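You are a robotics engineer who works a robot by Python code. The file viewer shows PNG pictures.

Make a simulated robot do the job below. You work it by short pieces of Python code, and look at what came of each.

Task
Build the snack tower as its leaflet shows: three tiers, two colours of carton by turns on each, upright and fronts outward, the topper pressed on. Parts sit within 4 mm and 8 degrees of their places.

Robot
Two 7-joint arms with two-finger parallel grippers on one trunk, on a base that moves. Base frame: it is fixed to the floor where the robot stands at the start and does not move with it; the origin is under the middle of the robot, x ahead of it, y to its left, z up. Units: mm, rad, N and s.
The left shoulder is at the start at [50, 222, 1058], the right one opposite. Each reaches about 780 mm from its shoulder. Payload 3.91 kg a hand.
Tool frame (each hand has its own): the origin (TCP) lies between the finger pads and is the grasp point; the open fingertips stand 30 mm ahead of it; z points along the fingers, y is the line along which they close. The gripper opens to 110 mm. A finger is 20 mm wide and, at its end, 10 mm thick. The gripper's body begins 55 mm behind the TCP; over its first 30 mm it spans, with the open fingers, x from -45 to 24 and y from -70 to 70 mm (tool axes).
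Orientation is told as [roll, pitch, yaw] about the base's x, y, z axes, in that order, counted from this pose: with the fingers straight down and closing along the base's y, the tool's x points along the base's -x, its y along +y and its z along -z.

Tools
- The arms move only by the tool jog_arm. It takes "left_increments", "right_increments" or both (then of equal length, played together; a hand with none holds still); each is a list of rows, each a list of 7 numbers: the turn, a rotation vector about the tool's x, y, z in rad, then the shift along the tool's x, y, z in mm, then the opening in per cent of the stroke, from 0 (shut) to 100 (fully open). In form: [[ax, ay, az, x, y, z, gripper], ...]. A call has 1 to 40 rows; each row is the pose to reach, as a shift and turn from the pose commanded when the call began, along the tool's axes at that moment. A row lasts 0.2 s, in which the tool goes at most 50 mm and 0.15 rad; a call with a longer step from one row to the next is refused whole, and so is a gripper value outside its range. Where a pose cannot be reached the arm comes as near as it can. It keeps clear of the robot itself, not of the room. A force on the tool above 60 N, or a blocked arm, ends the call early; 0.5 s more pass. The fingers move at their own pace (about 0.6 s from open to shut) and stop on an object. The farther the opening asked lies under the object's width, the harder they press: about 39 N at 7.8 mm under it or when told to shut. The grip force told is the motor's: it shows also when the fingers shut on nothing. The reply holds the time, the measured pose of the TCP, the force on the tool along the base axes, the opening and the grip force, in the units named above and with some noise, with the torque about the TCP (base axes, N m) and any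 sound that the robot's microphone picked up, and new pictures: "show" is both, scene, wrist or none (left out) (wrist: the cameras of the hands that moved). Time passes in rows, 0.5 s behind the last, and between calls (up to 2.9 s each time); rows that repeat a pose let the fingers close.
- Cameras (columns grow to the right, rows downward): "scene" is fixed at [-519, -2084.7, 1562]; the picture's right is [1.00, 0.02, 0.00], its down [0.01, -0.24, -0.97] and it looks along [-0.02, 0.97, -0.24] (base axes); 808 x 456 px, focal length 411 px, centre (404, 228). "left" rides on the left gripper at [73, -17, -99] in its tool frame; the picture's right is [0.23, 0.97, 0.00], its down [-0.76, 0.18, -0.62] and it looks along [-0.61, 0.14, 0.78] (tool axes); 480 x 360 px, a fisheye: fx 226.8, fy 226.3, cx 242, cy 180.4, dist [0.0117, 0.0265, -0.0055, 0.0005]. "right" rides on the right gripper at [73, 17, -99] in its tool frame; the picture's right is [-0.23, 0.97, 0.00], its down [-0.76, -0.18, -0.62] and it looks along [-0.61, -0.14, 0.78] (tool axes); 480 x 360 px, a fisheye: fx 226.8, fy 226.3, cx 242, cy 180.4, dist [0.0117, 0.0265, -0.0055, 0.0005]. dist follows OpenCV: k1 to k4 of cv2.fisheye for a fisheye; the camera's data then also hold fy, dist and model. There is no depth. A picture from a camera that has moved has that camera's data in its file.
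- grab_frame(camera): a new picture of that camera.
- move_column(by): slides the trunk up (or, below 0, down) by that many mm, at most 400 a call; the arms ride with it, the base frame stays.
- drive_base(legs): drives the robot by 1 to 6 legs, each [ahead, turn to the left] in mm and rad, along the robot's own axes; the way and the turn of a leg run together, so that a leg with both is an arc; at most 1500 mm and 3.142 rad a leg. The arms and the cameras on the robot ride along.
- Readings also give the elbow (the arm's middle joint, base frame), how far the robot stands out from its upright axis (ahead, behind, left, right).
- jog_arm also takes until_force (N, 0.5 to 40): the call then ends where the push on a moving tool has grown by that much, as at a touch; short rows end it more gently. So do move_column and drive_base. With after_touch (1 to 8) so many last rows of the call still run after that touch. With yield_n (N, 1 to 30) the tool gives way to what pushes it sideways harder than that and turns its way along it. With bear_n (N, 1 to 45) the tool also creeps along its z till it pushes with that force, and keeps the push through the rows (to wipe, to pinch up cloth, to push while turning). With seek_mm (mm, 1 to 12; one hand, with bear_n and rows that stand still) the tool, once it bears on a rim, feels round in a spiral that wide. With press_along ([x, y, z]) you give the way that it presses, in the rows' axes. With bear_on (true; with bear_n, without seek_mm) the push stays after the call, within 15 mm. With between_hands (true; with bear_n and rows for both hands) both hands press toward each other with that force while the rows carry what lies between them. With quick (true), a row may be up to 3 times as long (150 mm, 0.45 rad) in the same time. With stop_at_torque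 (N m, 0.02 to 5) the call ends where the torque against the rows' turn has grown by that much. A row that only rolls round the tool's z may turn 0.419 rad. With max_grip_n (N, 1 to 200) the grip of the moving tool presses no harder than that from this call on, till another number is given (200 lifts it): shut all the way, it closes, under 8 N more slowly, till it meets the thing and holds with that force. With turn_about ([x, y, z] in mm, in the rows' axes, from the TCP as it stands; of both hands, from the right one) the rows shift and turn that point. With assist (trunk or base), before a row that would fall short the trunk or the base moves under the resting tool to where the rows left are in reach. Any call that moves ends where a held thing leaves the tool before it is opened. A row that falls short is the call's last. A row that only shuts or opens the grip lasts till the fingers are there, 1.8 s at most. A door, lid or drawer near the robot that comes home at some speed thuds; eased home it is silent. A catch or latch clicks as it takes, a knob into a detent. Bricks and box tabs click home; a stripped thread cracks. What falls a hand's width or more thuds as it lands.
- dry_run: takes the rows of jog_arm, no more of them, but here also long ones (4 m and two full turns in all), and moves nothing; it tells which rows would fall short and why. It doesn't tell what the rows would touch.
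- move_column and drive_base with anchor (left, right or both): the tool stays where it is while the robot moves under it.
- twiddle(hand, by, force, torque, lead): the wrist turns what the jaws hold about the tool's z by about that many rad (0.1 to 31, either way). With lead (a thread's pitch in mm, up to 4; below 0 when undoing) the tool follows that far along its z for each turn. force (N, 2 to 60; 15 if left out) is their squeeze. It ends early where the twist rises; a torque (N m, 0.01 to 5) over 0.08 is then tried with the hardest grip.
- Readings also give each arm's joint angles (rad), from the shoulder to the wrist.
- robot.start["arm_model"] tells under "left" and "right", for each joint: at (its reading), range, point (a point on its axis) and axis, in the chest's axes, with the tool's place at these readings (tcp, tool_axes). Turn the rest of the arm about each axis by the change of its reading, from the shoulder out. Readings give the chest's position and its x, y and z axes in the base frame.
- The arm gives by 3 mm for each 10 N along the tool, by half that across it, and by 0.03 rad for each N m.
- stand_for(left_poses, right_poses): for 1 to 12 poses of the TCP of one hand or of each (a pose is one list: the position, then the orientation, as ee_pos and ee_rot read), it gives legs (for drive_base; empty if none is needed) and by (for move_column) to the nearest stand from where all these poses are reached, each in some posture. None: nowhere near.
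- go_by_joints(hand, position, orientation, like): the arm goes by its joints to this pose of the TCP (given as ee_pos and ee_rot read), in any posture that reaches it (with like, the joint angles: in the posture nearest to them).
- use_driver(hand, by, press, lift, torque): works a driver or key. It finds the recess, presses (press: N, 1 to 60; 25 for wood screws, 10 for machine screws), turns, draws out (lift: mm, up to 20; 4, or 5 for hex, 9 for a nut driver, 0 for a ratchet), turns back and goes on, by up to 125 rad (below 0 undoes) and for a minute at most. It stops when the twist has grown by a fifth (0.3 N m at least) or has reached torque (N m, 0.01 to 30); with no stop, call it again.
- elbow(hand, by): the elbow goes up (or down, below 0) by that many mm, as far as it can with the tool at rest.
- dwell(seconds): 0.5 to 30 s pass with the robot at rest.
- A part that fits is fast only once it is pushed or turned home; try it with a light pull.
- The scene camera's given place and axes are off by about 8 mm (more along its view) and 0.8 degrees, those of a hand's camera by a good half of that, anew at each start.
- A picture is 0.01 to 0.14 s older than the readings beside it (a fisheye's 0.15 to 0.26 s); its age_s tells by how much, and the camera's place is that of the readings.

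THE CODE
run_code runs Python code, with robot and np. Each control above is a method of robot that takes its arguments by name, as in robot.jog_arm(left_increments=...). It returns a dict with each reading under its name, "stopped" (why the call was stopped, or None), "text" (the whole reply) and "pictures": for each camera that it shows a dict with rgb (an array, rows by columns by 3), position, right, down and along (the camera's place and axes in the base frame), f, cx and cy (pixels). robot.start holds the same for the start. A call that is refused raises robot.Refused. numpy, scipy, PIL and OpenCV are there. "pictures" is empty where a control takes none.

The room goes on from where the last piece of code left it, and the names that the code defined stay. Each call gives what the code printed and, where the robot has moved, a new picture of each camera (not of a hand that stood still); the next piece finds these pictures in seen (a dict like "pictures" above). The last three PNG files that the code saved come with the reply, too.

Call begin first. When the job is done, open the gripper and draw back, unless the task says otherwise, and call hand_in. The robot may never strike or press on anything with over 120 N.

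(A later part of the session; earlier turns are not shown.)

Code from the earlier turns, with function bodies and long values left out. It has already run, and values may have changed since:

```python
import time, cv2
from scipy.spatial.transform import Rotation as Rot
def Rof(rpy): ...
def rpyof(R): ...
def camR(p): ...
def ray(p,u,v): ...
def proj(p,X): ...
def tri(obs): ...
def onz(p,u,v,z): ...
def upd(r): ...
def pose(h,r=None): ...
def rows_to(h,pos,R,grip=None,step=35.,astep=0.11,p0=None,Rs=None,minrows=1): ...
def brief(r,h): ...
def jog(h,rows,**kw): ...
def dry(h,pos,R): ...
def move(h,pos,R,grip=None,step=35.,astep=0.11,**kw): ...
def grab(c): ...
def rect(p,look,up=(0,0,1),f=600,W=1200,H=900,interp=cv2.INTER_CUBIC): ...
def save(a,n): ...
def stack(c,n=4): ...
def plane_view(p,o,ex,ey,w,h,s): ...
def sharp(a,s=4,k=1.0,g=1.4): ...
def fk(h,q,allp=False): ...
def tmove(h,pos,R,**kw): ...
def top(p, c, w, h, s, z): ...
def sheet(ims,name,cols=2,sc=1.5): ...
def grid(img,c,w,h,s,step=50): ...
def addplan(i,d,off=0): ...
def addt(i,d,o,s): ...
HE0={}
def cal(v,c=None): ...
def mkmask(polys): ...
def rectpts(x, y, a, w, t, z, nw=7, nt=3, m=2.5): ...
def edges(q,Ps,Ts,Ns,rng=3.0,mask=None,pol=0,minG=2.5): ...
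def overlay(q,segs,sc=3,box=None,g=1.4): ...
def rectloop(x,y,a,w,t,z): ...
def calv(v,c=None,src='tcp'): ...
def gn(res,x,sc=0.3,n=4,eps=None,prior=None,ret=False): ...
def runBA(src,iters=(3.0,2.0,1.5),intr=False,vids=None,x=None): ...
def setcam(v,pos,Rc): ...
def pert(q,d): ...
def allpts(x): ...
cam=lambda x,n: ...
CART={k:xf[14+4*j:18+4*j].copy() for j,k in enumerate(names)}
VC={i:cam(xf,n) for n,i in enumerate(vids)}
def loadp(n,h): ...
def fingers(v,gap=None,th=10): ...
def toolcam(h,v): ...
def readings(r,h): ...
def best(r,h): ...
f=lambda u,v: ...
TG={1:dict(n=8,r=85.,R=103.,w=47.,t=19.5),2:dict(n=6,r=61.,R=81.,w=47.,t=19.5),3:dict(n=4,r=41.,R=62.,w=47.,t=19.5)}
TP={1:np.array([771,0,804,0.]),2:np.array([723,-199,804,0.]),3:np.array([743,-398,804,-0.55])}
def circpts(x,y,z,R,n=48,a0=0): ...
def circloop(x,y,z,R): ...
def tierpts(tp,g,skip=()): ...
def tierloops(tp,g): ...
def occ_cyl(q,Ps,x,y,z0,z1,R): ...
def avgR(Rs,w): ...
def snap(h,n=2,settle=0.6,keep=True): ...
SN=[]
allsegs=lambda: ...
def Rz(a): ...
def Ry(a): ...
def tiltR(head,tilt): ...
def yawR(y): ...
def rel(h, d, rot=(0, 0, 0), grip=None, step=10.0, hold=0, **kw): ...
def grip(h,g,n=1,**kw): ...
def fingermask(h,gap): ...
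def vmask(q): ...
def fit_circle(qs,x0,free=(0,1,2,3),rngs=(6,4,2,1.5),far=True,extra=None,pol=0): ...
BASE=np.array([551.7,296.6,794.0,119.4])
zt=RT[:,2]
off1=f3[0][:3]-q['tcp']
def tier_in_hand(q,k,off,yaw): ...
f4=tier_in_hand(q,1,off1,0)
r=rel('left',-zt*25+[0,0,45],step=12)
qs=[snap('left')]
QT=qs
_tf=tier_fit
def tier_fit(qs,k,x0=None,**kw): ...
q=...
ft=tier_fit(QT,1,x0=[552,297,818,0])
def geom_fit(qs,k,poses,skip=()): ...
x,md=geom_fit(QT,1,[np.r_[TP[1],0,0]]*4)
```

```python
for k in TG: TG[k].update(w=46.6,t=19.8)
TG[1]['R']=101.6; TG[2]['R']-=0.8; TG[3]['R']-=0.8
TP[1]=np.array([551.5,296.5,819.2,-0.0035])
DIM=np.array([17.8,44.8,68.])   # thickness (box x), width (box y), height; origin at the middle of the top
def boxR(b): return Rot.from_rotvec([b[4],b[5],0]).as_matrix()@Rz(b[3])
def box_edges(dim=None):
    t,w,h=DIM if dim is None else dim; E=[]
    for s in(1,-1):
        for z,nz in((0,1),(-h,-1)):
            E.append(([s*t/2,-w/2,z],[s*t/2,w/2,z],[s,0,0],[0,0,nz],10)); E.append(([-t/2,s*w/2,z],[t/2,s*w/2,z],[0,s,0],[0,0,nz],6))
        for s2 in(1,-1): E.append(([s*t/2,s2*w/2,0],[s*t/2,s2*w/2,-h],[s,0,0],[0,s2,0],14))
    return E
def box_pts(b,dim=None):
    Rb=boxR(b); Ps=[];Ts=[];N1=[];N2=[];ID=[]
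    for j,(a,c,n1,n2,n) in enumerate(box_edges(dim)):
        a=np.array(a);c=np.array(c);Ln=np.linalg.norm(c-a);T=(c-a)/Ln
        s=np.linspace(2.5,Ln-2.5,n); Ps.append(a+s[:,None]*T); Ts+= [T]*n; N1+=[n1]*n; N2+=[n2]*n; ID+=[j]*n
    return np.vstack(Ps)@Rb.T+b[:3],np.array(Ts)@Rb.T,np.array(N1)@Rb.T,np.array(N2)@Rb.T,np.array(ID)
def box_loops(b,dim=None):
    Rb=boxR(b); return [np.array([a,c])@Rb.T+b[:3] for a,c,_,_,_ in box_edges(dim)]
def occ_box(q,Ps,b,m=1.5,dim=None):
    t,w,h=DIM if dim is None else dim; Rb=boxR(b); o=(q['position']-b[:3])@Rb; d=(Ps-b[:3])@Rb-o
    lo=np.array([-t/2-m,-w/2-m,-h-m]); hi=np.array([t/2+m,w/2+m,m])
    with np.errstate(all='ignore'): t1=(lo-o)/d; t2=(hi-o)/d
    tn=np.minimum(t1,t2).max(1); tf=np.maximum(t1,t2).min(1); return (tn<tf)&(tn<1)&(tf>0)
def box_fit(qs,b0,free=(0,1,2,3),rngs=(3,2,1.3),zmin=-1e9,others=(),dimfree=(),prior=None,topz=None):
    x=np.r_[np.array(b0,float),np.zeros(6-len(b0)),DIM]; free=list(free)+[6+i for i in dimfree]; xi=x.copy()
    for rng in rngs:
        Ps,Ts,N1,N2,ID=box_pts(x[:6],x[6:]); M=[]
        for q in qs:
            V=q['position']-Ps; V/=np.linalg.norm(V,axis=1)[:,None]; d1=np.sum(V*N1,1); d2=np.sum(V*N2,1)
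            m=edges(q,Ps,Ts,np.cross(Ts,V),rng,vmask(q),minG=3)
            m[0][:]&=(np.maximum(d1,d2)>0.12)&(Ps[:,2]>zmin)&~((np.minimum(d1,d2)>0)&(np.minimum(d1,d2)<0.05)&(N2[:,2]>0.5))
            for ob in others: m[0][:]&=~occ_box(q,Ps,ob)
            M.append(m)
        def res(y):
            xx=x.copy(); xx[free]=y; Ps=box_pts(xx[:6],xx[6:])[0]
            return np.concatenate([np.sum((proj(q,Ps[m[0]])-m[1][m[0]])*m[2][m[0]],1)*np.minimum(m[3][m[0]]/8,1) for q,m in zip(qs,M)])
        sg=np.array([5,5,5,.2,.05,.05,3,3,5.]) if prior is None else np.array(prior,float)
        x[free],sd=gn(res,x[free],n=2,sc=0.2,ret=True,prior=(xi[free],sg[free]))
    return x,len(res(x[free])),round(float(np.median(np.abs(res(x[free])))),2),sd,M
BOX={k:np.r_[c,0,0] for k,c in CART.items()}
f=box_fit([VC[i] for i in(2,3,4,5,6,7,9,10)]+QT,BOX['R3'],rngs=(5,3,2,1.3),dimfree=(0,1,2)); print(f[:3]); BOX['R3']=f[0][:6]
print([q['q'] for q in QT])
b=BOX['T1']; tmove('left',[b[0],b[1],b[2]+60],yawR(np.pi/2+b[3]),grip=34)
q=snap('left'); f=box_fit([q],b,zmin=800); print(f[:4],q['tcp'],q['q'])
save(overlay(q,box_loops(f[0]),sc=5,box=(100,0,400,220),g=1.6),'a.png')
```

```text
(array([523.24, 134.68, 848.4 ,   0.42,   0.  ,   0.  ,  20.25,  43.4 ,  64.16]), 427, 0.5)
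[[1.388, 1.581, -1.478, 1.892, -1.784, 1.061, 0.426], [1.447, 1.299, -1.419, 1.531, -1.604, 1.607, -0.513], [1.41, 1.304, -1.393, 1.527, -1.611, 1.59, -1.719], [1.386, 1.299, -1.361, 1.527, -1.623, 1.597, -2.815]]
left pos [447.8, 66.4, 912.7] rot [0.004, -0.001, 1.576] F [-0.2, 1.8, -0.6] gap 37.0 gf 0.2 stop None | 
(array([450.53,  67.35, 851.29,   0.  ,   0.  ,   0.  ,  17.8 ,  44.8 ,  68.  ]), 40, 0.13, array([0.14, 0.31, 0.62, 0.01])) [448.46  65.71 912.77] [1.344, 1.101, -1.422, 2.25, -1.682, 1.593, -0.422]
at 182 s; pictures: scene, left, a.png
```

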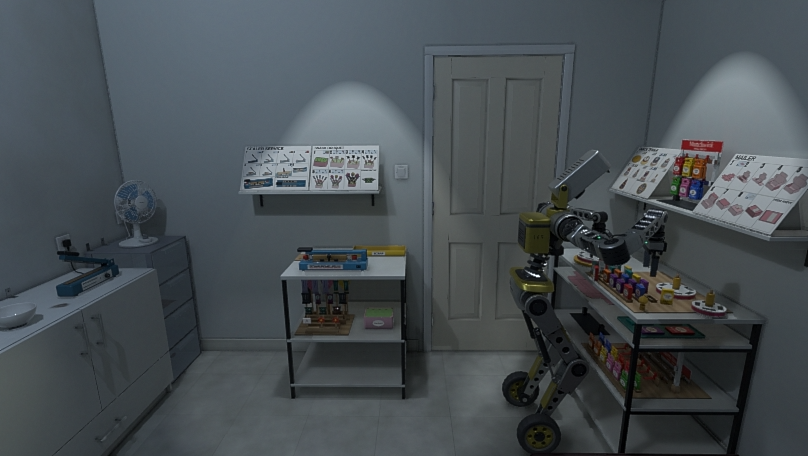

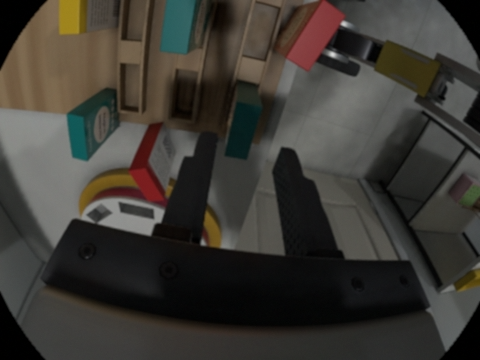

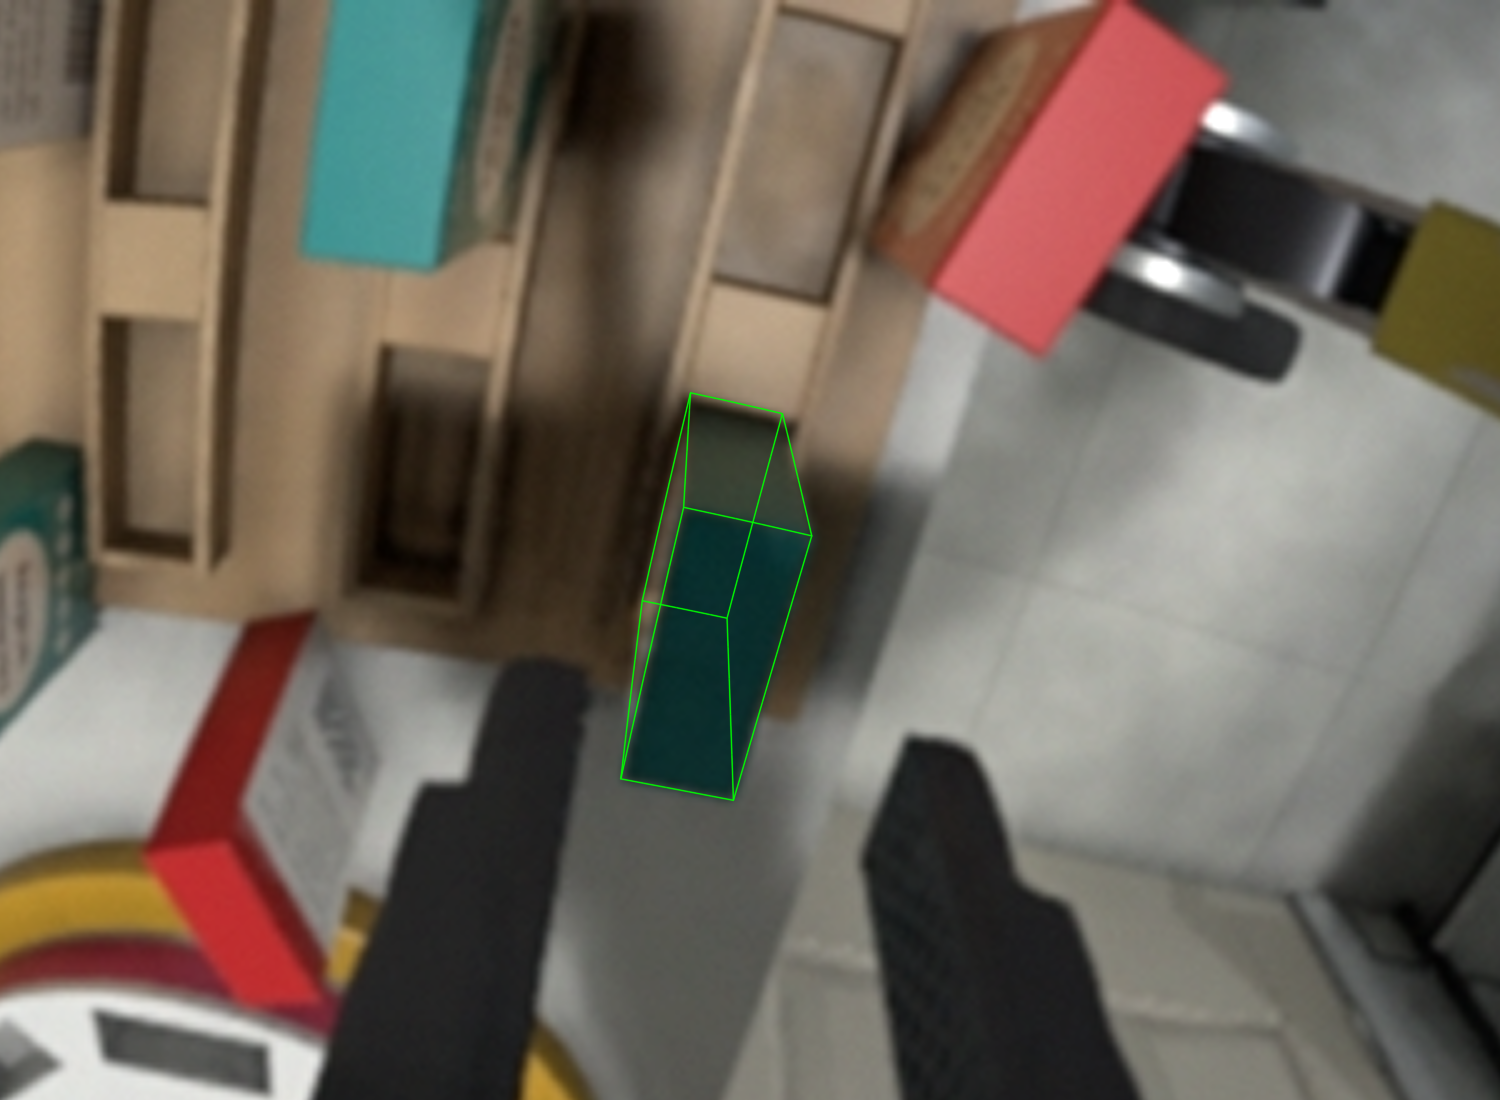

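```python
tg=np.array([f[0][0],(f[0][1]+b[1])/2,b[2]+2]); e=tg-q['tcp']; print(e)
r=rel('left',[e[0],e[1],-20],step=10)
r=rel('left',[0,0,e[2]+20],step=5,until_force=3); brief(r,'left')
r=grip('left',0,max_grip_n=15); brief(r,'left')
r=rel('left',[0,0,20],step=4); brief(r,'left')
r=rel('left',[0,0,85],step=15); brief(r,'left')
def tool2base(q,bt):
    # bt: carton pose in tool terms: offset of top middle (tool axes), rotation matrix in tool
    p=q['tcp']+q['R']@bt[0]; Rb=q['R']@bt[1]; a=np.arctan2(Rb[1,0],Rb[0,0]); tl=Rot.from_matrix(Rb@Rz(-a)).as_rotvec()
    return np.r_[p,a+tl[2],tl[:2]]
def base2tool(q,b): return (q['R'].T@(b[:3]-q['tcp']),q['R'].T@boxR(b))
RBT=np.array([[0,1,0],[1,0,0],[0,0,-1.]])  # box x = tool y
q=snap('left'); b0=tool2base(q,(np.array([0,0,2.]),RBT)); f=box_fit([q],b0,free=range(6),dimfree=(2,),rngs=(4,2.5,1.5)); print(f[:4],q['F'])
bt=base2tool(q,f[0]); print(bt[0],Rot.from_matrix(bt[1]@RBT.T).as_rotvec()*1000)
def showfit(q,f,extra=(),box=(150,40,330,250),sc=6,g=2):
    im=overlay(q,list(extra)+box_loops(f[0][:6],f[0][6:9]),sc=sc,g=g); m=f[4][0]
    for p_ in m[1][m[0]]: cv2.circle(im,tuple(np.round((p_+.5)*sc-.5).astype(int)),2,(255,0,0),-1)
    return im[box[1]*sc:box[3]*sc,box[0]*sc:box[2]*sc]
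save(np.hstack([showfit(q,f,sc=5),overlay(q,[],sc=5,box=(150,40,330,250),g=2)]),'a.png')
```

```text
[  2.08   0.9  -58.18]
left pos [452.2, 66.7, 855.4] rot [0.004, -0.001, 1.575] F [0.1, 0.5, 1.7] gap 37.0 gf 0.0 stop None | 
left pos [452.1, 66.5, 855.2] rot [0.004, -0.001, 1.575] F [0.3, -1.0, 0.1] gap 17.6 gf 14.1 stop None | 
left pos [451.2, 66.3, 875.0] rot [0.004, -0.001, 1.575] F [0.8, -0.7, -0.3] gap 17.5 gf 13.8 stop None | 
left pos [451.7, 66.9, 960.1] rot [0.004, 0.001, 1.575] F [0.2, -0.5, -0.1] gap 17.5 gf 13.4 stop None | 
(array([451.75,  69.08, 954.89,  -3.15,   0.01,   0.01,  17.8 ,  44.8 ,  74.77]), 32, 0.1, array([0.67, 0.34, 0.49, 0.03, 0.01, 0.01, 2.86])) [0.26, 0.13, 0.19]
[-2.26  0.58  4.52] [ -4.16 -11.5    9.84]
at 189 s; pictures: scene, left, a.png
```

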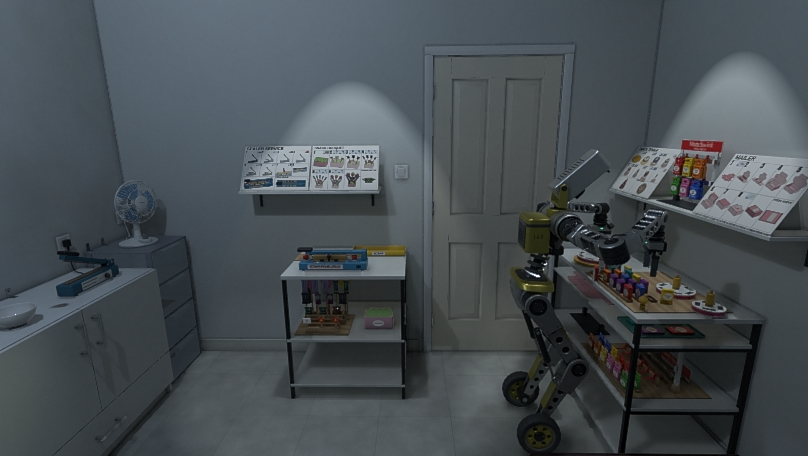

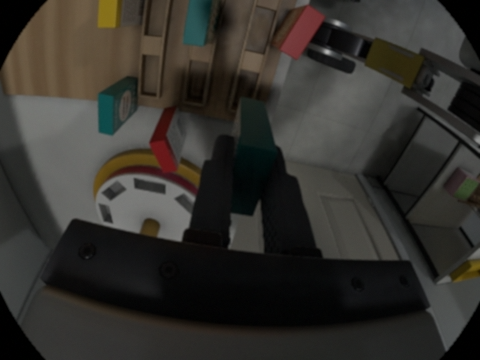

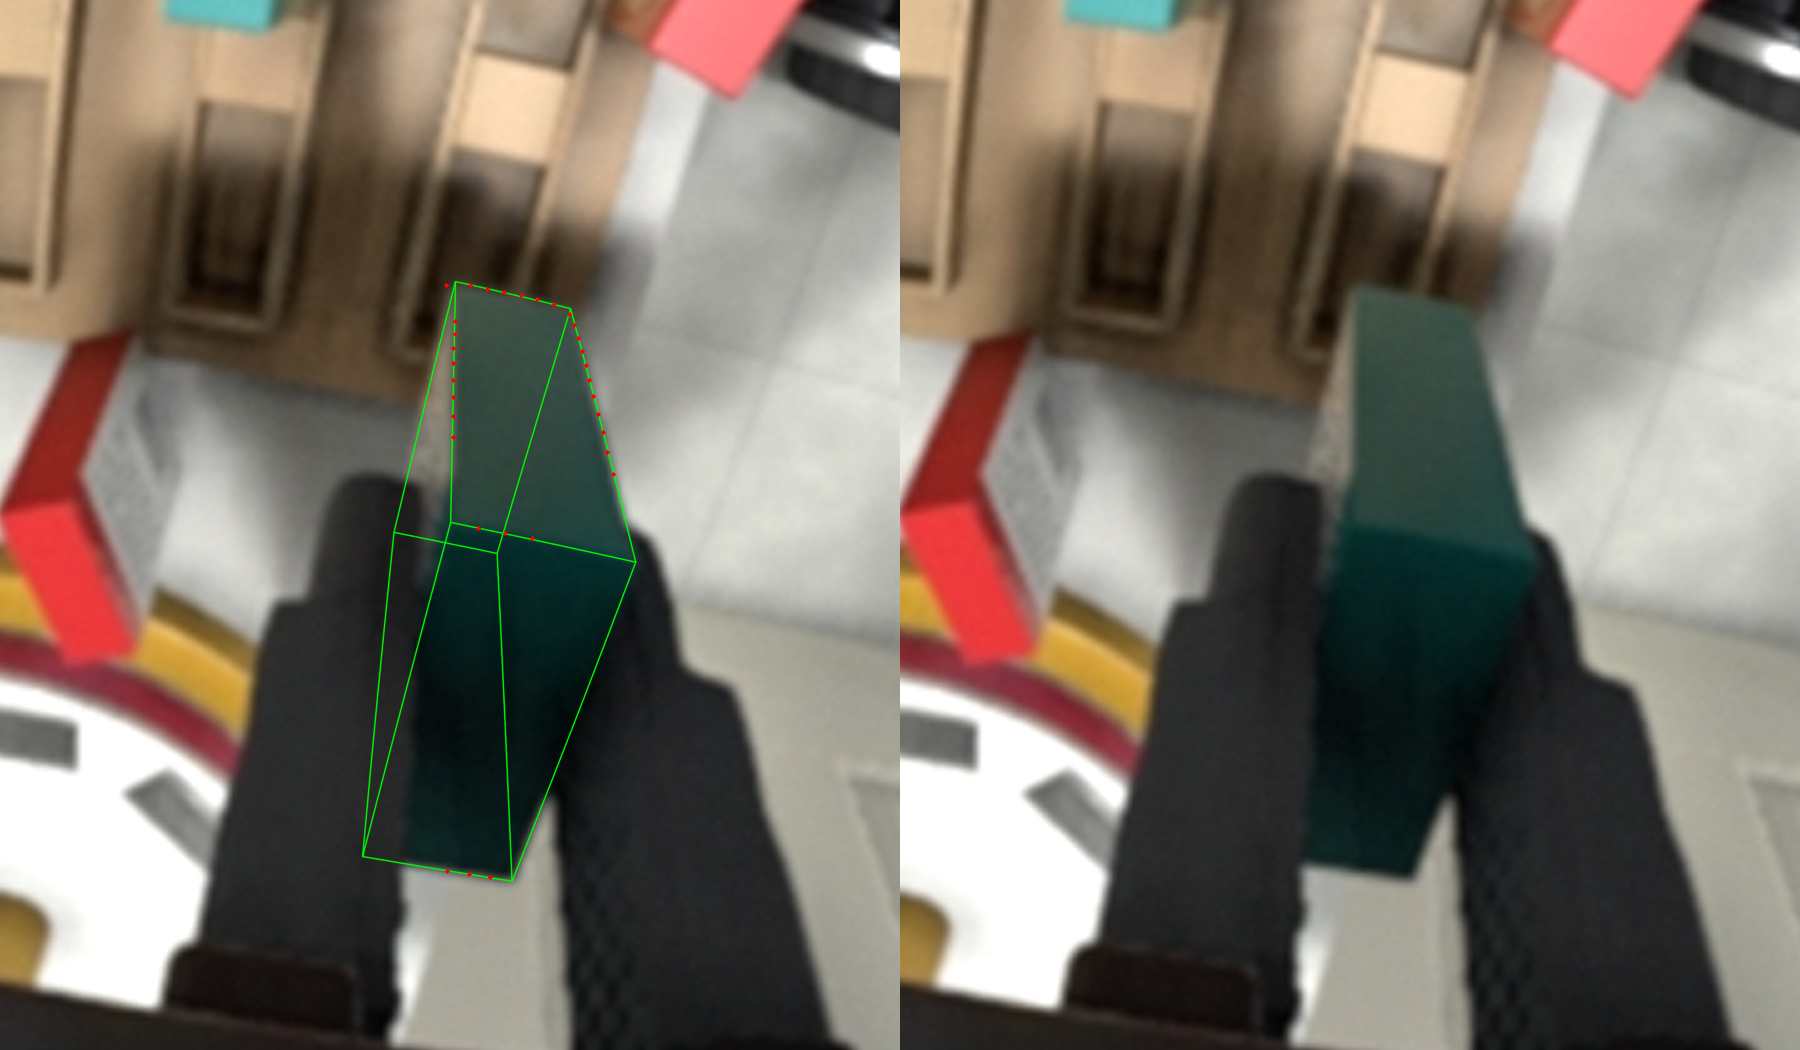

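```python
def vq(i):
    q=dict(VC[i]); q['gap']=110.; return q
for k,ids in(('Y2',(2,3,4,7,8,9,15)),('Y3',(3,12,13,14,17,18)),('T4',(1,2,3,5,6,7,10))):
    f_=box_fit([vq(i) for i in ids],BOX[k],dimfree=(0,1,2),others=[BOX[j] for j in BOX if j!=k],rngs=(2.5,1.5,1.2)); print(k,f_[:3])
DIM=np.array([17.9,44.9,70.])
q_in=q
f=box_fit([q],f[0][:6],free=range(6),rngs=(3,2,1.3)); bt=base2tool(q,f[0]); print(f[:4],bt[0],Rot.from_matrix(bt[1]@RBT.T).as_rotvec()*1000)
def pocket(k,th,tp=None):
    tp=TP[k] if tp is None else tp; a=tp[3]+th; return np.r_[tp[0]+TG[k]['r']*np.cos(a),tp[1]+TG[k]['r']*np.sin(a),tp[2],a]
pk=pocket(1,np.pi); print(pk)
tmove('left',[pk[0],pk[1],960],yawR(pk[3]-np.pi/2))
tmove('left',[pk[0],pk[1],pk[2]+70+3+10],yawR(pk[3]-np.pi/2),step=15)
q=snap('left'); f=box_fit([q],tool2base(q,bt),free=range(6),rngs=(2,1.3)); bt2=base2tool(q,f[0]); print(f[:4],bt2[0],Rot.from_matrix(bt2[1]@RBT.T).as_rotvec()*1000)
ft=tier_fit([q],1,occ=lambda q,Ps:occ_box(q,Ps,f[0][:6],2.5)); print(ft)
save(np.hstack([showfit(q,f,extra=tierloops(ft[0],TG[1]),sc=5),overlay(q,[],sc=5,box=(150,40,330,250),g=1.5)]),'a.png')
```

```text
Y2 (array([584.78, -12.04, 853.39,   0.01,   0.  ,   0.  ,  17.59,  44.1 ,  69.8 ]), 351, 0.2)
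Y3 (array([ 607.67, -321.46,  852.95,    1.28,    0.  ,    0.  ,   17.62,   44.14,   67.59]), 421, 0.28)
T4 (array([587.23,  95.73, 852.82,  -0.08,   0.  ,   0.  ,  17.34,  44.01,  68.34]), 474, 0.21)
(array([452.89,  68.85, 955.17,  -3.2 ,  -0.01,   0.  ,  17.9 ,  44.9 ,  70.  ]), 30, 0.09, array([0.41, 0.3 , 0.45, 0.02, 0.  , 0.01])) [-2.03 -0.56  4.23] [ 3.35  5.91 60.44]
[468.03 296.79 819.2    3.14]
left pos [464.8, 297.5, 960.1] rot [-0.005, 0.003, 1.575] F [0.2, -0.9, -0.5] gap 17.5 gf 14.4 stop None | 
left pos [470.5, 297.5, 900.6] rot [-0.002, 0.003, 1.567] F [0.3, 0.3, -0.9] gap 17.5 gf 13.1 stop None | 
(array([469.52, 299.81, 897.66,   3.11,  -0.  ,  -0.  ,  17.9 ,  44.9 ,  70.  ]), 34, 0.1, array([0.39, 0.25, 0.34, 0.02, 0.  , 0.  ])) [-1.67  0.02  3.86] [ 0.24  0.71 31.45]
(array([550.34, 297.02, 819.55,  -0.  ,   0.  ,   0.  ]), 107, 0.08, array([0.08, 0.06, 0.11, 0.  ]))
at 193 s; pictures: scene, left, a.png
```

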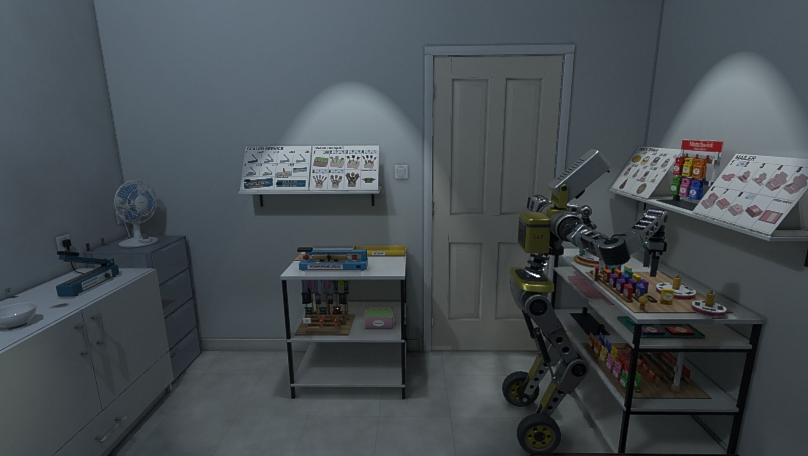

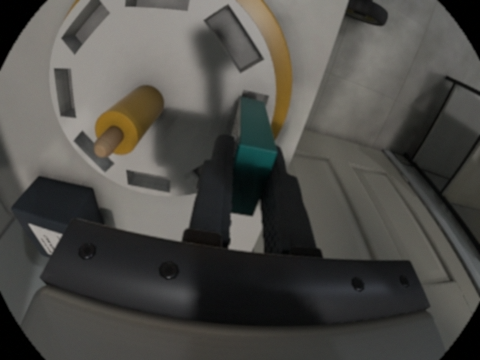

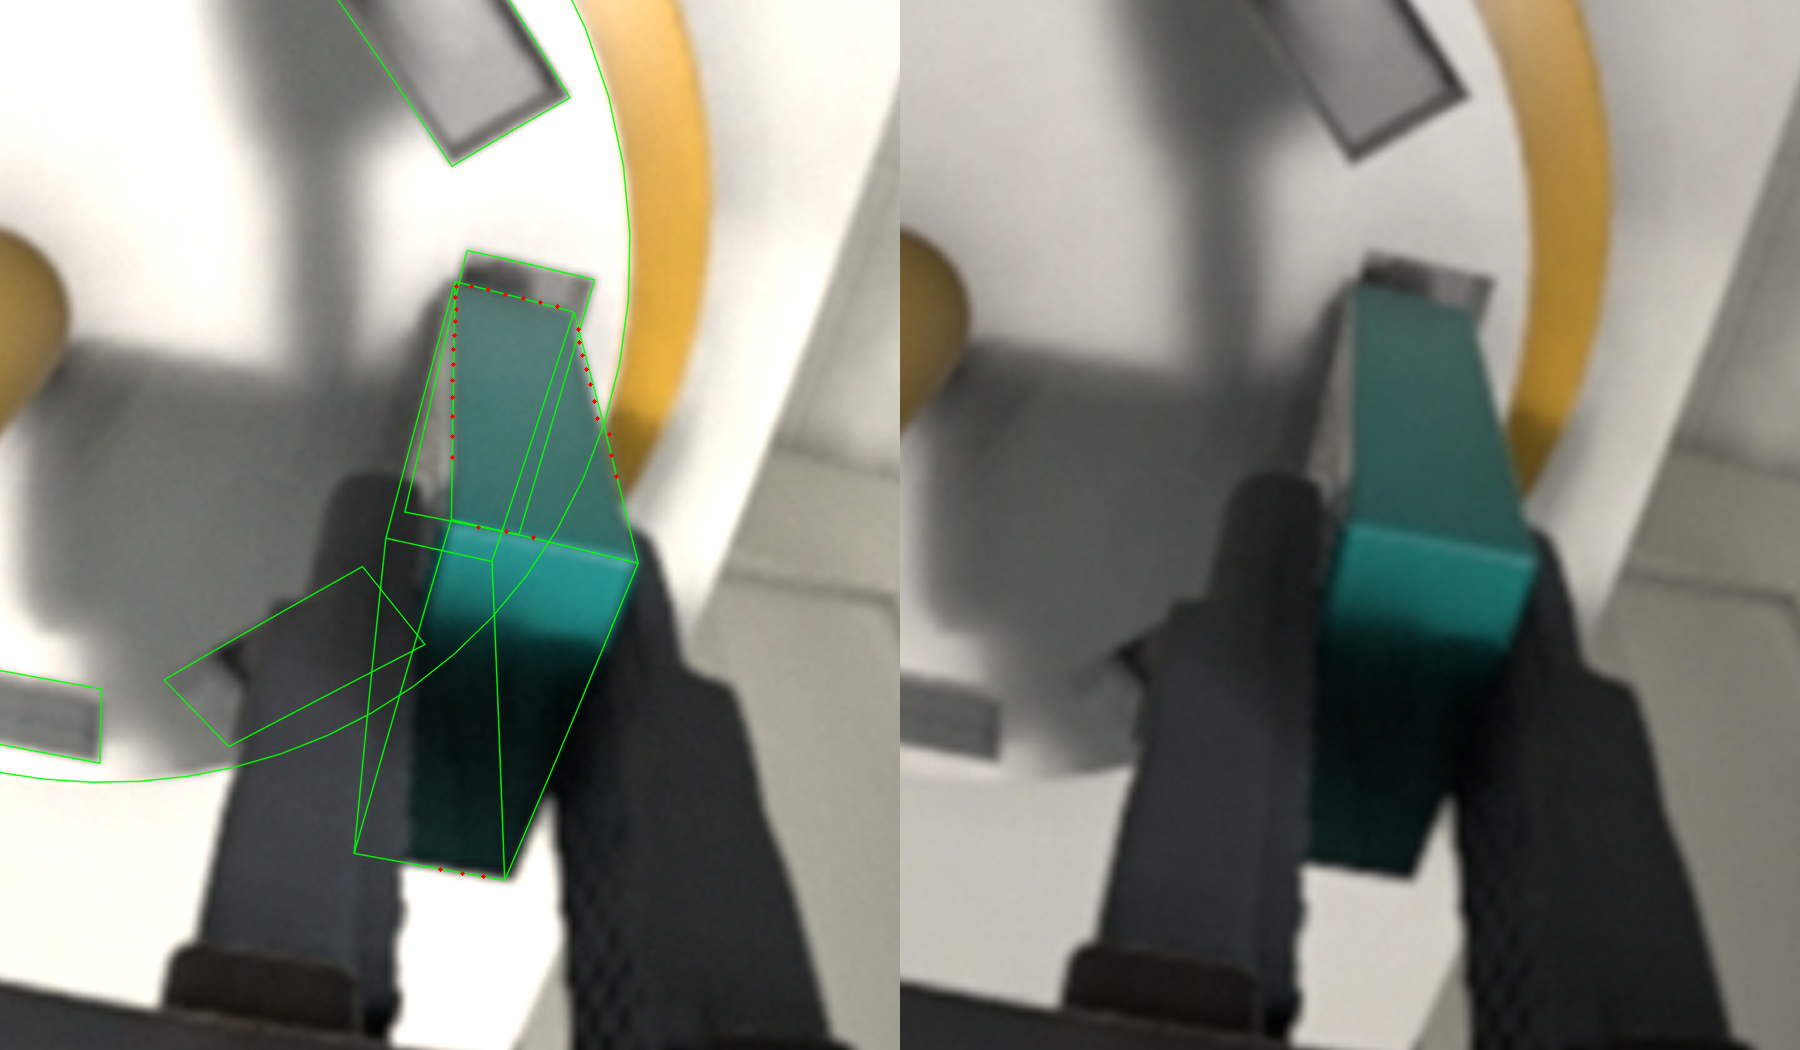

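```python
DIM=np.array([17.7,44.3,69.])
RV=yawR(np.pi/2)
def pseudo(q):
    t0,Rh=HE0[q['hand']]; v=dict(q); v['tcp']=np.zeros(3); v['R']=RV; return calv(v,None,'tcp')
def inhand(q,bt0,rngs=(2.5,1.5,1.2),prior=(1,3,2,.2,.03,.01)):
    pq=pseudo(q); b0=tool2base(pq,bt0); b0[3]=np.pi
    f=box_fit([pq],b0,free=(0,1,2,4,5),rngs=rngs,prior=list(prior)+[1,1,1]); return base2tool(pq,f[0]),f,pq
PLACED={1:{},2:{},3:{}}
def occ_all(k,held=None):
    def fn(q,Ps):
        o=np.zeros(len(Ps),bool)
        if held is not None: o|=occ_box(q,Ps,held,2.5)
        for kk in PLACED:
            for b in PLACED[kk].values(): o|=occ_box(q,Ps,b,3.0)
        return o
    return fn
def measure(k,th,bt,rngs=(2.5,1.5,1.2)):
    q=snap('left'); bt,f,pq=inhand(q,bt); b=tool2base(q,bt)
    ft=tier_fit([q],k,occ=occ_all(k,b),rngs=rngs); pk=pocket(k,th,ft[0])
    bot=b[:3]+boxR(b)@[0,0,-DIM[2]]; e=pk[:3]-bot; ey=(pk[3]-b[3]+np.pi/2)%np.pi-np.pi/2
    print(' err',e,'yaw %.0f'%(ey*1000),'tilt',b[4:]*1000,'| hand',bt[0],f[1],f[2],'| tier',ft[0][:3],'%.0f'%(ft[0][3]*1000),ft[1],ft[2],'F',q['F'])
    return dict(q=q,bt=bt,b=b,ft=ft,e=e,ey=ey,f=f,pq=pq,pk=pk)
bt=(np.array([-1.7,0.5,4.]),RBT)
m=measure(1,np.pi,bt)
for it in range(3):
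    r=rel('left',[m['e'][0],m['e'][1],m['e'][2]+5],rot=[0,0,m['ey']]); m=measure(1,np.pi,m['bt'])
save(np.hstack([showfit(m['pq'],m['f'],sc=5),overlay(m['q'],tierloops(m['ft'][0],TG[1]),sc=5,box=(150,40,330,250),g=1.5)]),'a.png')
```

```text
err [ -2.33  -1.16 -10.72] yaw 0 tilt [-2.38 -3.17] | hand [-0.42  0.51  2.36] 35 0.12 | tier [550.51 297.01 819.71] -3 106 0.08 F [-0.13, 0.09, -0.23]
 err [ 0.95 -1.65 -3.61] yaw -0 tilt [19.48  4.34] | hand [-1.53  0.6   3.85] 30 0.11 | tier [550.18 296.18 818.46] -4 108 0.12 F [0.21, -0.02, -0.3]
 err [-0.03  0.3  -5.11] yaw 0 tilt [13.9   3.61] | hand [-1.37  0.52  3.65] 32 0.13 | tier [550.53 296.28 819.14] -4 106 0.11 F [0.24, 0.03, -0.38]
 err [ 0.07  0.22 -4.99] yaw 0 tilt [13.96  3.9 ] | hand [-1.41  0.54  3.69] 32 0.16 | tier [550.56 296.32 819.2 ] -4 106 0.1 F [0.01, -0.18, -0.34]
at 197 s; pictures: scene, left, a.png
```

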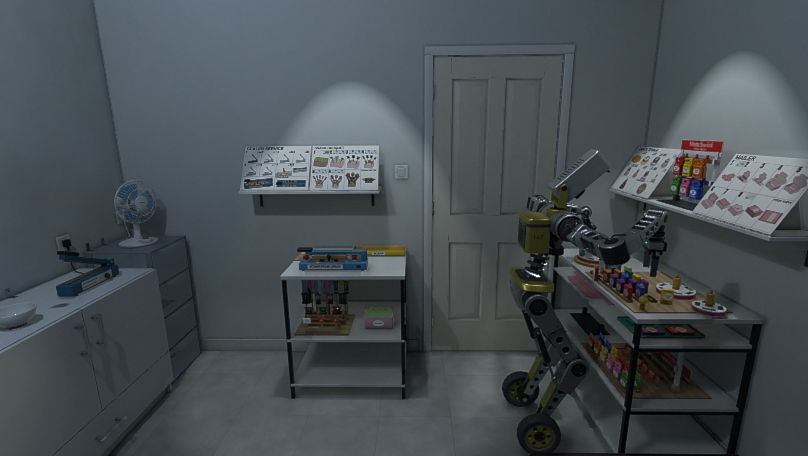

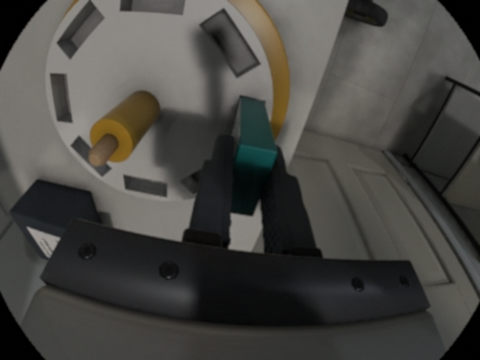

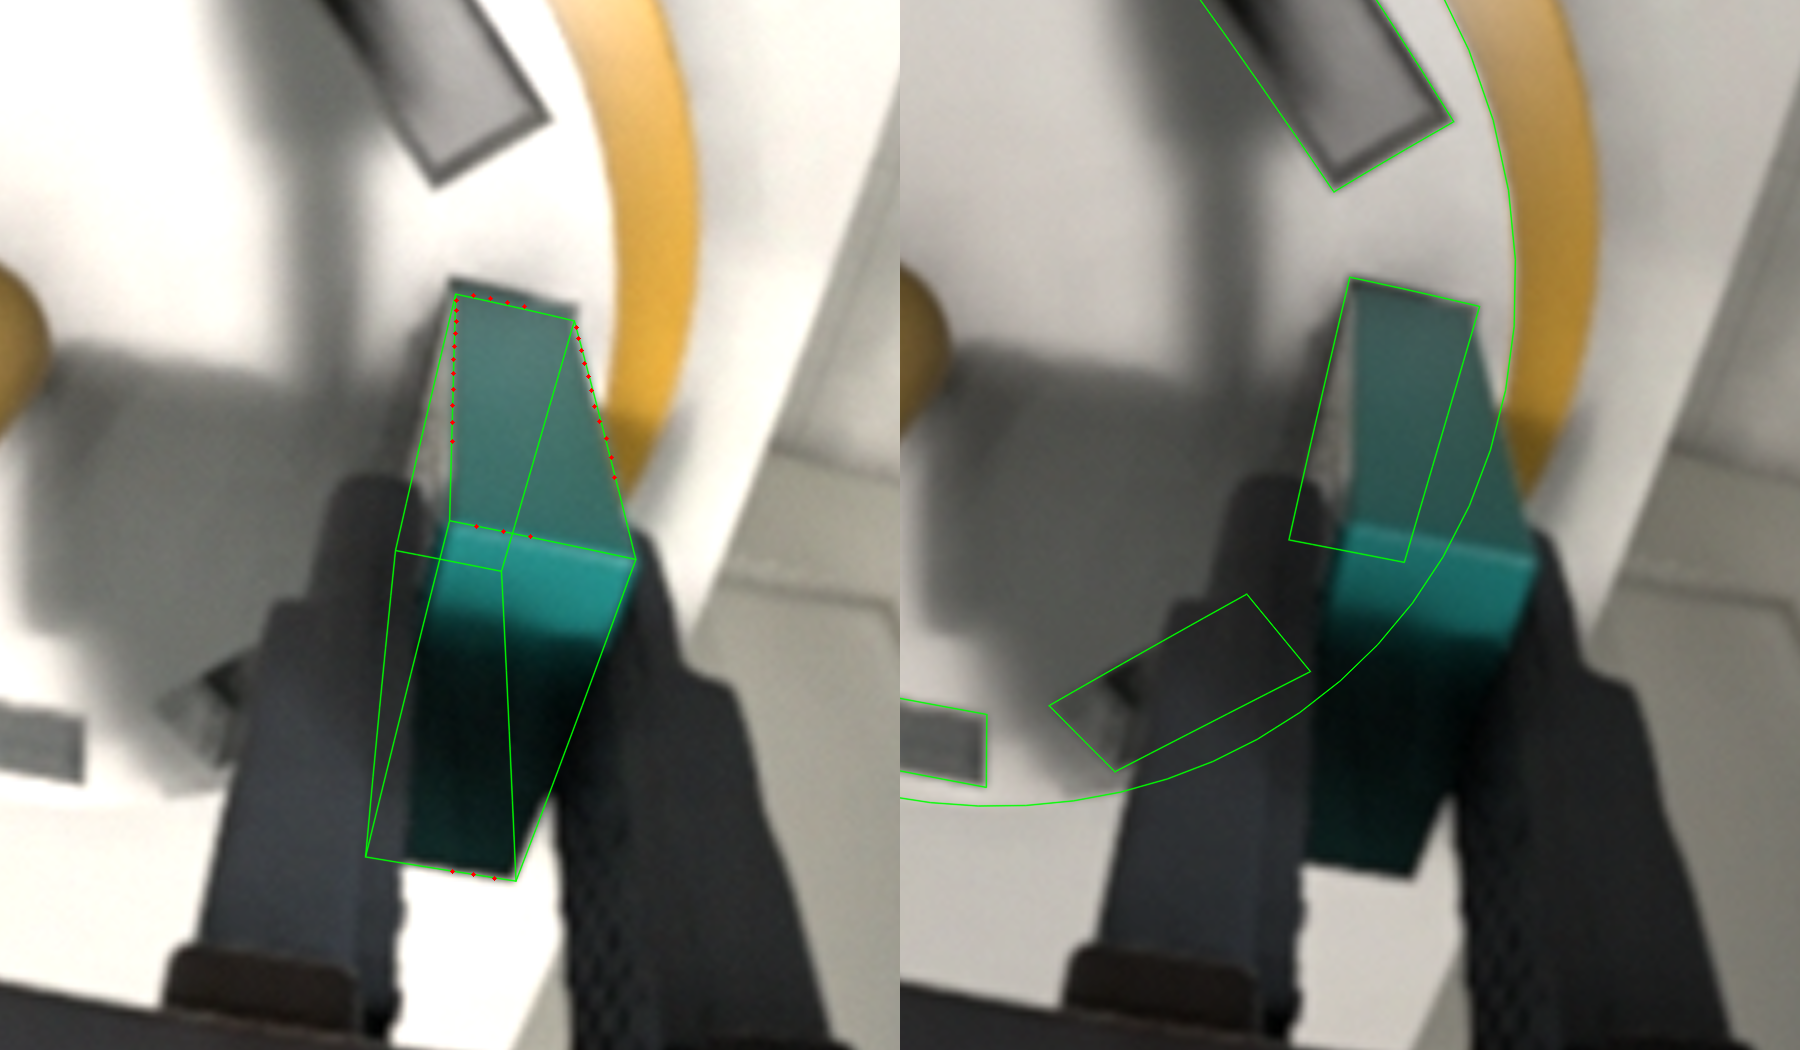

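```python
def botT(bt): return bt[0]+bt[1]@[0,0,-DIM[2]]
for qq in SN[-6:]:
    b_,f_,pq=inhand(qq,(np.array([-1.,0.5,3.]),RBT),rngs=(3,2,1.3,1.2)); print(b_[0],botT(b_),f_[0][4:6]*1000,f_[1:3])
def measure(k,th,bt,rngs=(2.5,1.5,1.2),q=None):
    q=q or snap('left'); b=tool2base(q,bt)
    ft=tier_fit([q],k,occ=occ_all(k,b),rngs=rngs); pk=pocket(k,th,ft[0])
    bot=b[:3]+boxR(b)@[0,0,-DIM[2]]; e=pk[:3]-bot; ey=(pk[3]-b[3]+np.pi/2)%np.pi-np.pi/2
    print(' err',e,'yaw %.0f'%(ey*1000),'tilt',b[4:]*1000,'| tier',ft[0][:3],'%.0f'%(ft[0][3]*1000),ft[1],ft[2],'F',q['F'])
    return dict(q=q,bt=bt,b=b,ft=ft,e=e,ey=ey,pk=pk)
bt=inhand(SN[-4],(np.array([-1.,0.5,3.]),RBT),rngs=(3,2,1.3,1.2))[0]
for qq in SN[-4:]: m=measure(1,np.pi,bt,q=qq)
```

```text
[-0.52 -0.05  2.24] [-0.26 -0.37 71.24] [-3.72 -4.52] (31, 0.09)
[-0.46  0.5   2.37] [-0.54  0.48 71.37] [ 1.25 -0.28] (34, 0.11)
[-0.4   0.51  2.33] [-0.53  0.52 71.33] [1.89 0.16] (35, 0.12)
[-1.55  0.61  3.87] [-3.08  1.1  72.85] [22.14  7.12] (30, 0.12)
[ 0.18 -0.5   1.52] [ 0.81 -0.97 70.52] [-9.08 -6.68] (27, 0.08)
[ 0.19 -0.56  1.5 ] [ 0.83 -0.97 70.5 ] [-9.2  -5.96] (29, 0.07)
 err [ -2.34  -1.15 -10.75] yaw 0 tilt [-2.3  -3.18] | tier [550.51 297.01 819.71] -3 106 0.08 F [-0.13, 0.09, -0.23]
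 err [ 0.39  0.98 -5.09] yaw -1 tilt [-0.69 -2.47] | tier [550.18 296.21 818.49] -5 105 0.1 F [0.21, -0.02, -0.3]
 err [-0.54  2.39 -6.43] yaw 0 tilt [-2.27 -3.73] | tier [550.53 296.28 819.14] -4 106 0.11 F [0.24, 0.03, -0.38]
 err [-0.47  2.35 -6.35] yaw 0 tilt [-2.27 -3.65] | tier [550.56 296.32 819.2 ] -4 106 0.1 F [0.01, -0.18, -0.34]
at 197 s; pictures: none, as the robot has not moved
```

```python
r=rel('left',[m['e'][0],m['e'][1],2.0*-1]); m=measure(1,np.pi,bt)
z0=m['e'][2]
r=rel('left',[0,0,z0-22],step=1.5,until_force=3); brief(r,'left')
m=measure(1,np.pi,bt)
save(overlay(m['q'],[],sc=5,box=(130,20,350,250),g=1.5),'a.png')
```

```text
err [-0.39  0.34 -4.39] yaw -0 tilt [-1.83 -1.67] | tier [549.87 296.2  818.64] -3 105 0.09 F [-0.03, 0.02, -0.15]
left pos [468.7, 296.8, 871.7] rot [-0.002, 0.003, 1.567] F [0.3, 0.2, 1.0] gap 17.5 gf 13.9 stop stopped in row 18 (left hand): the force on the tool changed by as much as was asked; the commanded pose now lies on the row's line, as far along as the tool got | 
 err [-0.7   0.98 19.72] yaw -1 tilt [-1.22 -2.25] | tier [549.93 296.92 819.03] -4 95 0.12 F [-0.16, 0.03, 0.3]
at 203 s; pictures: scene, left, a.png
```

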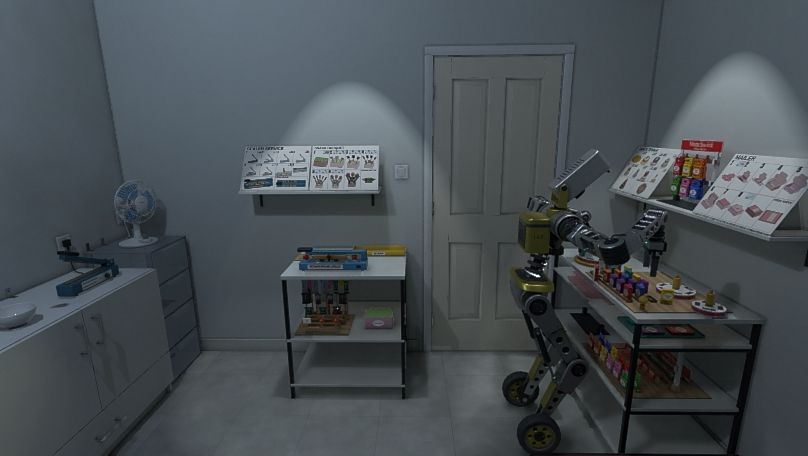

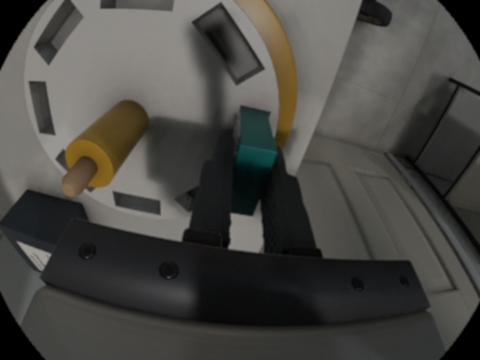

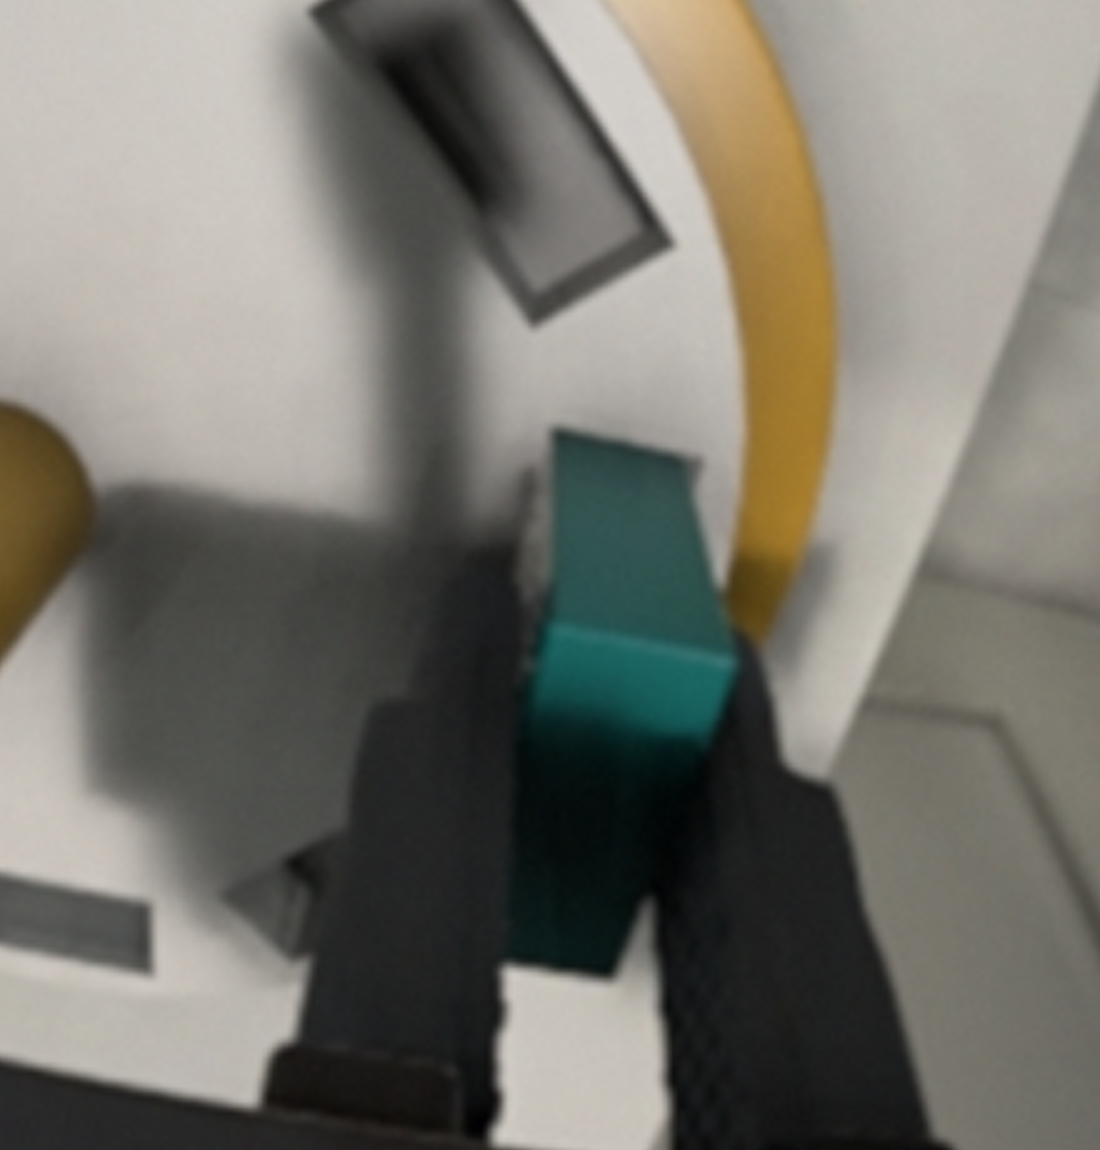

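```python
def release_check(name,k,th,m,open_to=27):
    r=grip('left',open_to); r=rel('left',[0,0,30],step=6); assert r['stopped'] is None
    r=rel('left',[0,0,35],step=15)
    q=snap('left'); pk=m['pk']; b0=np.r_[pk[:2],pk[2]+49,pk[3],0,0]
    ft=tier_fit([q],k,occ=occ_all(k,b0)); pk=pocket(k,th,ft[0]); b0=np.r_[pk[:2],pk[2]+49,pk[3],0,0]
    f=box_fit([q],b0,zmin=pk[2]+3,others=[b for kk in PLACED for b in PLACED[kk].values()])
    print(' placed',name,'top minus pocket',f[0][:3]-pk[:3],'yaw %.0f'%((f[0][3]-pk[3])*1000),f[1:3],'tier',ft[0][:3],'%.0f'%(ft[0][3]*1000))
    TP[k]=0.5*TP[k]+0.5*ft[0][:4]; PLACED[k][name]=np.r_[pocket(k,th)[:2],TP[k][2]+49,pk[3],0,0]; BOX.pop(name,None)
    return overlay(q,box_loops(f[0][:6])+tierloops(ft[0],TG[k]),sc=2,box=(0,0,480,260),g=1.4)
im=release_check('T1',1,np.pi,m); save(im,'a.png')
YAW={'left':np.pi/2}
def goyaw(pos,yaw,grip=None,h='left',step=35.):
    p0,R=pose(h); cur=rpyof(R)[2]; cur=cur+2*np.pi*np.round((YAW[h]-cur)/(2*np.pi)); n=int(max(1,np.ceil(abs(yaw-cur)/2.6)))
    for i in range(1,n+1):
        P_=p0+(np.array(pos,float)-p0)*i/n; y=cur+(yaw-cur)*i/n
        rows=rows_to(h,P_,yawR(y),grip,step,0.13)
        d=robot.dry_run(**{h+'_increments':[[float(x) for x in q] for q in rows]})
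        if 'every row is in reach' not in d['text']: raise RuntimeError(d['text'])
        r=jog(h,rows); YAW[h]=y
        assert r['stopped'] is None and 'out of reach' not in r['text'], r['text']
    return r
FRONT={k:np.pi for k in BOX}; FRONT.update(R2=0.,R3=0.,Y2=0.,Y3=np.pi)   # heading of the front, added to the box's own angle
def pick(name,flip,ztravel,dz=2.):
    b=BOX[name]; front=b[3]+FRONT[name]; yaw=(front-np.pi/2+(np.pi if flip else 0)+0.3)%(2*np.pi)-0.3
    p0,_=pose('left')
    if p0[2]<ztravel-5: goyaw([p0[0],p0[1],ztravel],YAW['left'])
    goyaw([b[0],b[1],ztravel],yaw,grip=34); goyaw([b[0],b[1],b[2]+55],yaw)
    q=snap('left'); f=box_fit([q],b,zmin=800,others=[BOX[j] for j in BOX if j!=name],prior=[3,3,0.6,.05,.05,.05,1,1,1])
    print(name,'seen',f[0][:4]-b[:4],f[1:3]); assert f[1]>15 and np.linalg.norm(f[0][:2]-b[:2])<4
    e=np.r_[f[0][:2],b[2]+dz]-q['tcp']; ey=((f[0][3]+b[3])/2+FRONT[name]-np.pi/2-rpyof(q['R'])[2]+np.pi/2)%np.pi-np.pi/2
    r=rel('left',[e[0],e[1],-15],rot=[0,0,ey],step=10)
    r=rel('left',[0,0,e[2]+15],step=5,until_force=3.5); assert r['stopped'] is None, r['text']
    r=grip('left',0,max_grip_n=15); assert 16<r['left_finger_gap']<19.5, r['text']
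    zg=best(r,'left'); zg=(zg[0][2]+zg[2][2])/2
    r=rel('left',[0,0,20],step=4); assert r['stopped'] is None
    r=rel('left',[0,0,ztravel-zg-20],step=20); assert r['stopped'] is None and r['left_finger_gap']>16
    q=snap('left'); bt,f,pq=inhand(q,(np.array([0,0.5,zg-b[2]]),RBT),rngs=(4,2.5,1.5,1.2),prior=(.3,3,1,.2,.01,.003))
    print(' in hand',bt[0],botT(bt),f[1:3],'expected z',round(zg-b[2],1)); return bt
def hover(k,th,flip,bt,ztravel):
    pk=pocket(k,th); yaw=(pk[3]+(np.pi/2 if flip else -np.pi/2)+0.3)%(2*np.pi)-0.3
    o=yawR(yaw)@botT(bt); goyaw([pk[0]-o[0],pk[1]-o[1],ztravel],yaw); goyaw([pk[0]-o[0],pk[1]-o[1],pk[2]-o[2]+17],yaw,step=20)
    q=snap('left'); bt2,f,pq=inhand(q,bt,rngs=(2.5,1.5,1.2),prior=(.3,3,1,.2,.01,.003)); print(' in hand',bt2[0],botT(bt2),f[1:3])
    if np.linalg.norm(botT(bt2)-botT(bt))>1.2: print(' in-hand estimates differ')
    else: bt2=((bt[0]+bt2[0])/2,avgR([bt[1],bt2[1]],[.5,.5]))
    m=measure(k,th,bt2,q=q,rngs=(3.5,2.5,1.5,1.2)); m['im']=showfit(pq,f,extra=[],sc=3,g=1.6)[:520]; return m
def insert(k,th,m):
    bt=m['bt']
    for it in range(5):
        assert np.linalg.norm(m['e'][:2])<6 and m['ft'][1]>25 and abs(m['ey'])<0.1
        if it>0 and np.linalg.norm(m['e'][:2])<0.45 and abs(m['ey'])<0.012: break
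        r=rel('left',[m['e'][0],m['e'][1],m['e'][2]+3.5],rot=[0,0,m['ey']],step=5); assert r['stopped'] is None
        m=measure(k,th,bt)
    r=rel('left',[m['e'][0],m['e'][1],m['e'][2]-23],step=1.5,until_force=3.5)
    m=measure(k,th,bt); return m
```

```text
placed T1 top minus pocket [ 0.44 -0.26 48.08] yaw 2 (50, 0.2) tier [550.84 296.4  819.42] -4
at 207 s; pictures: scene, left, a.png
```

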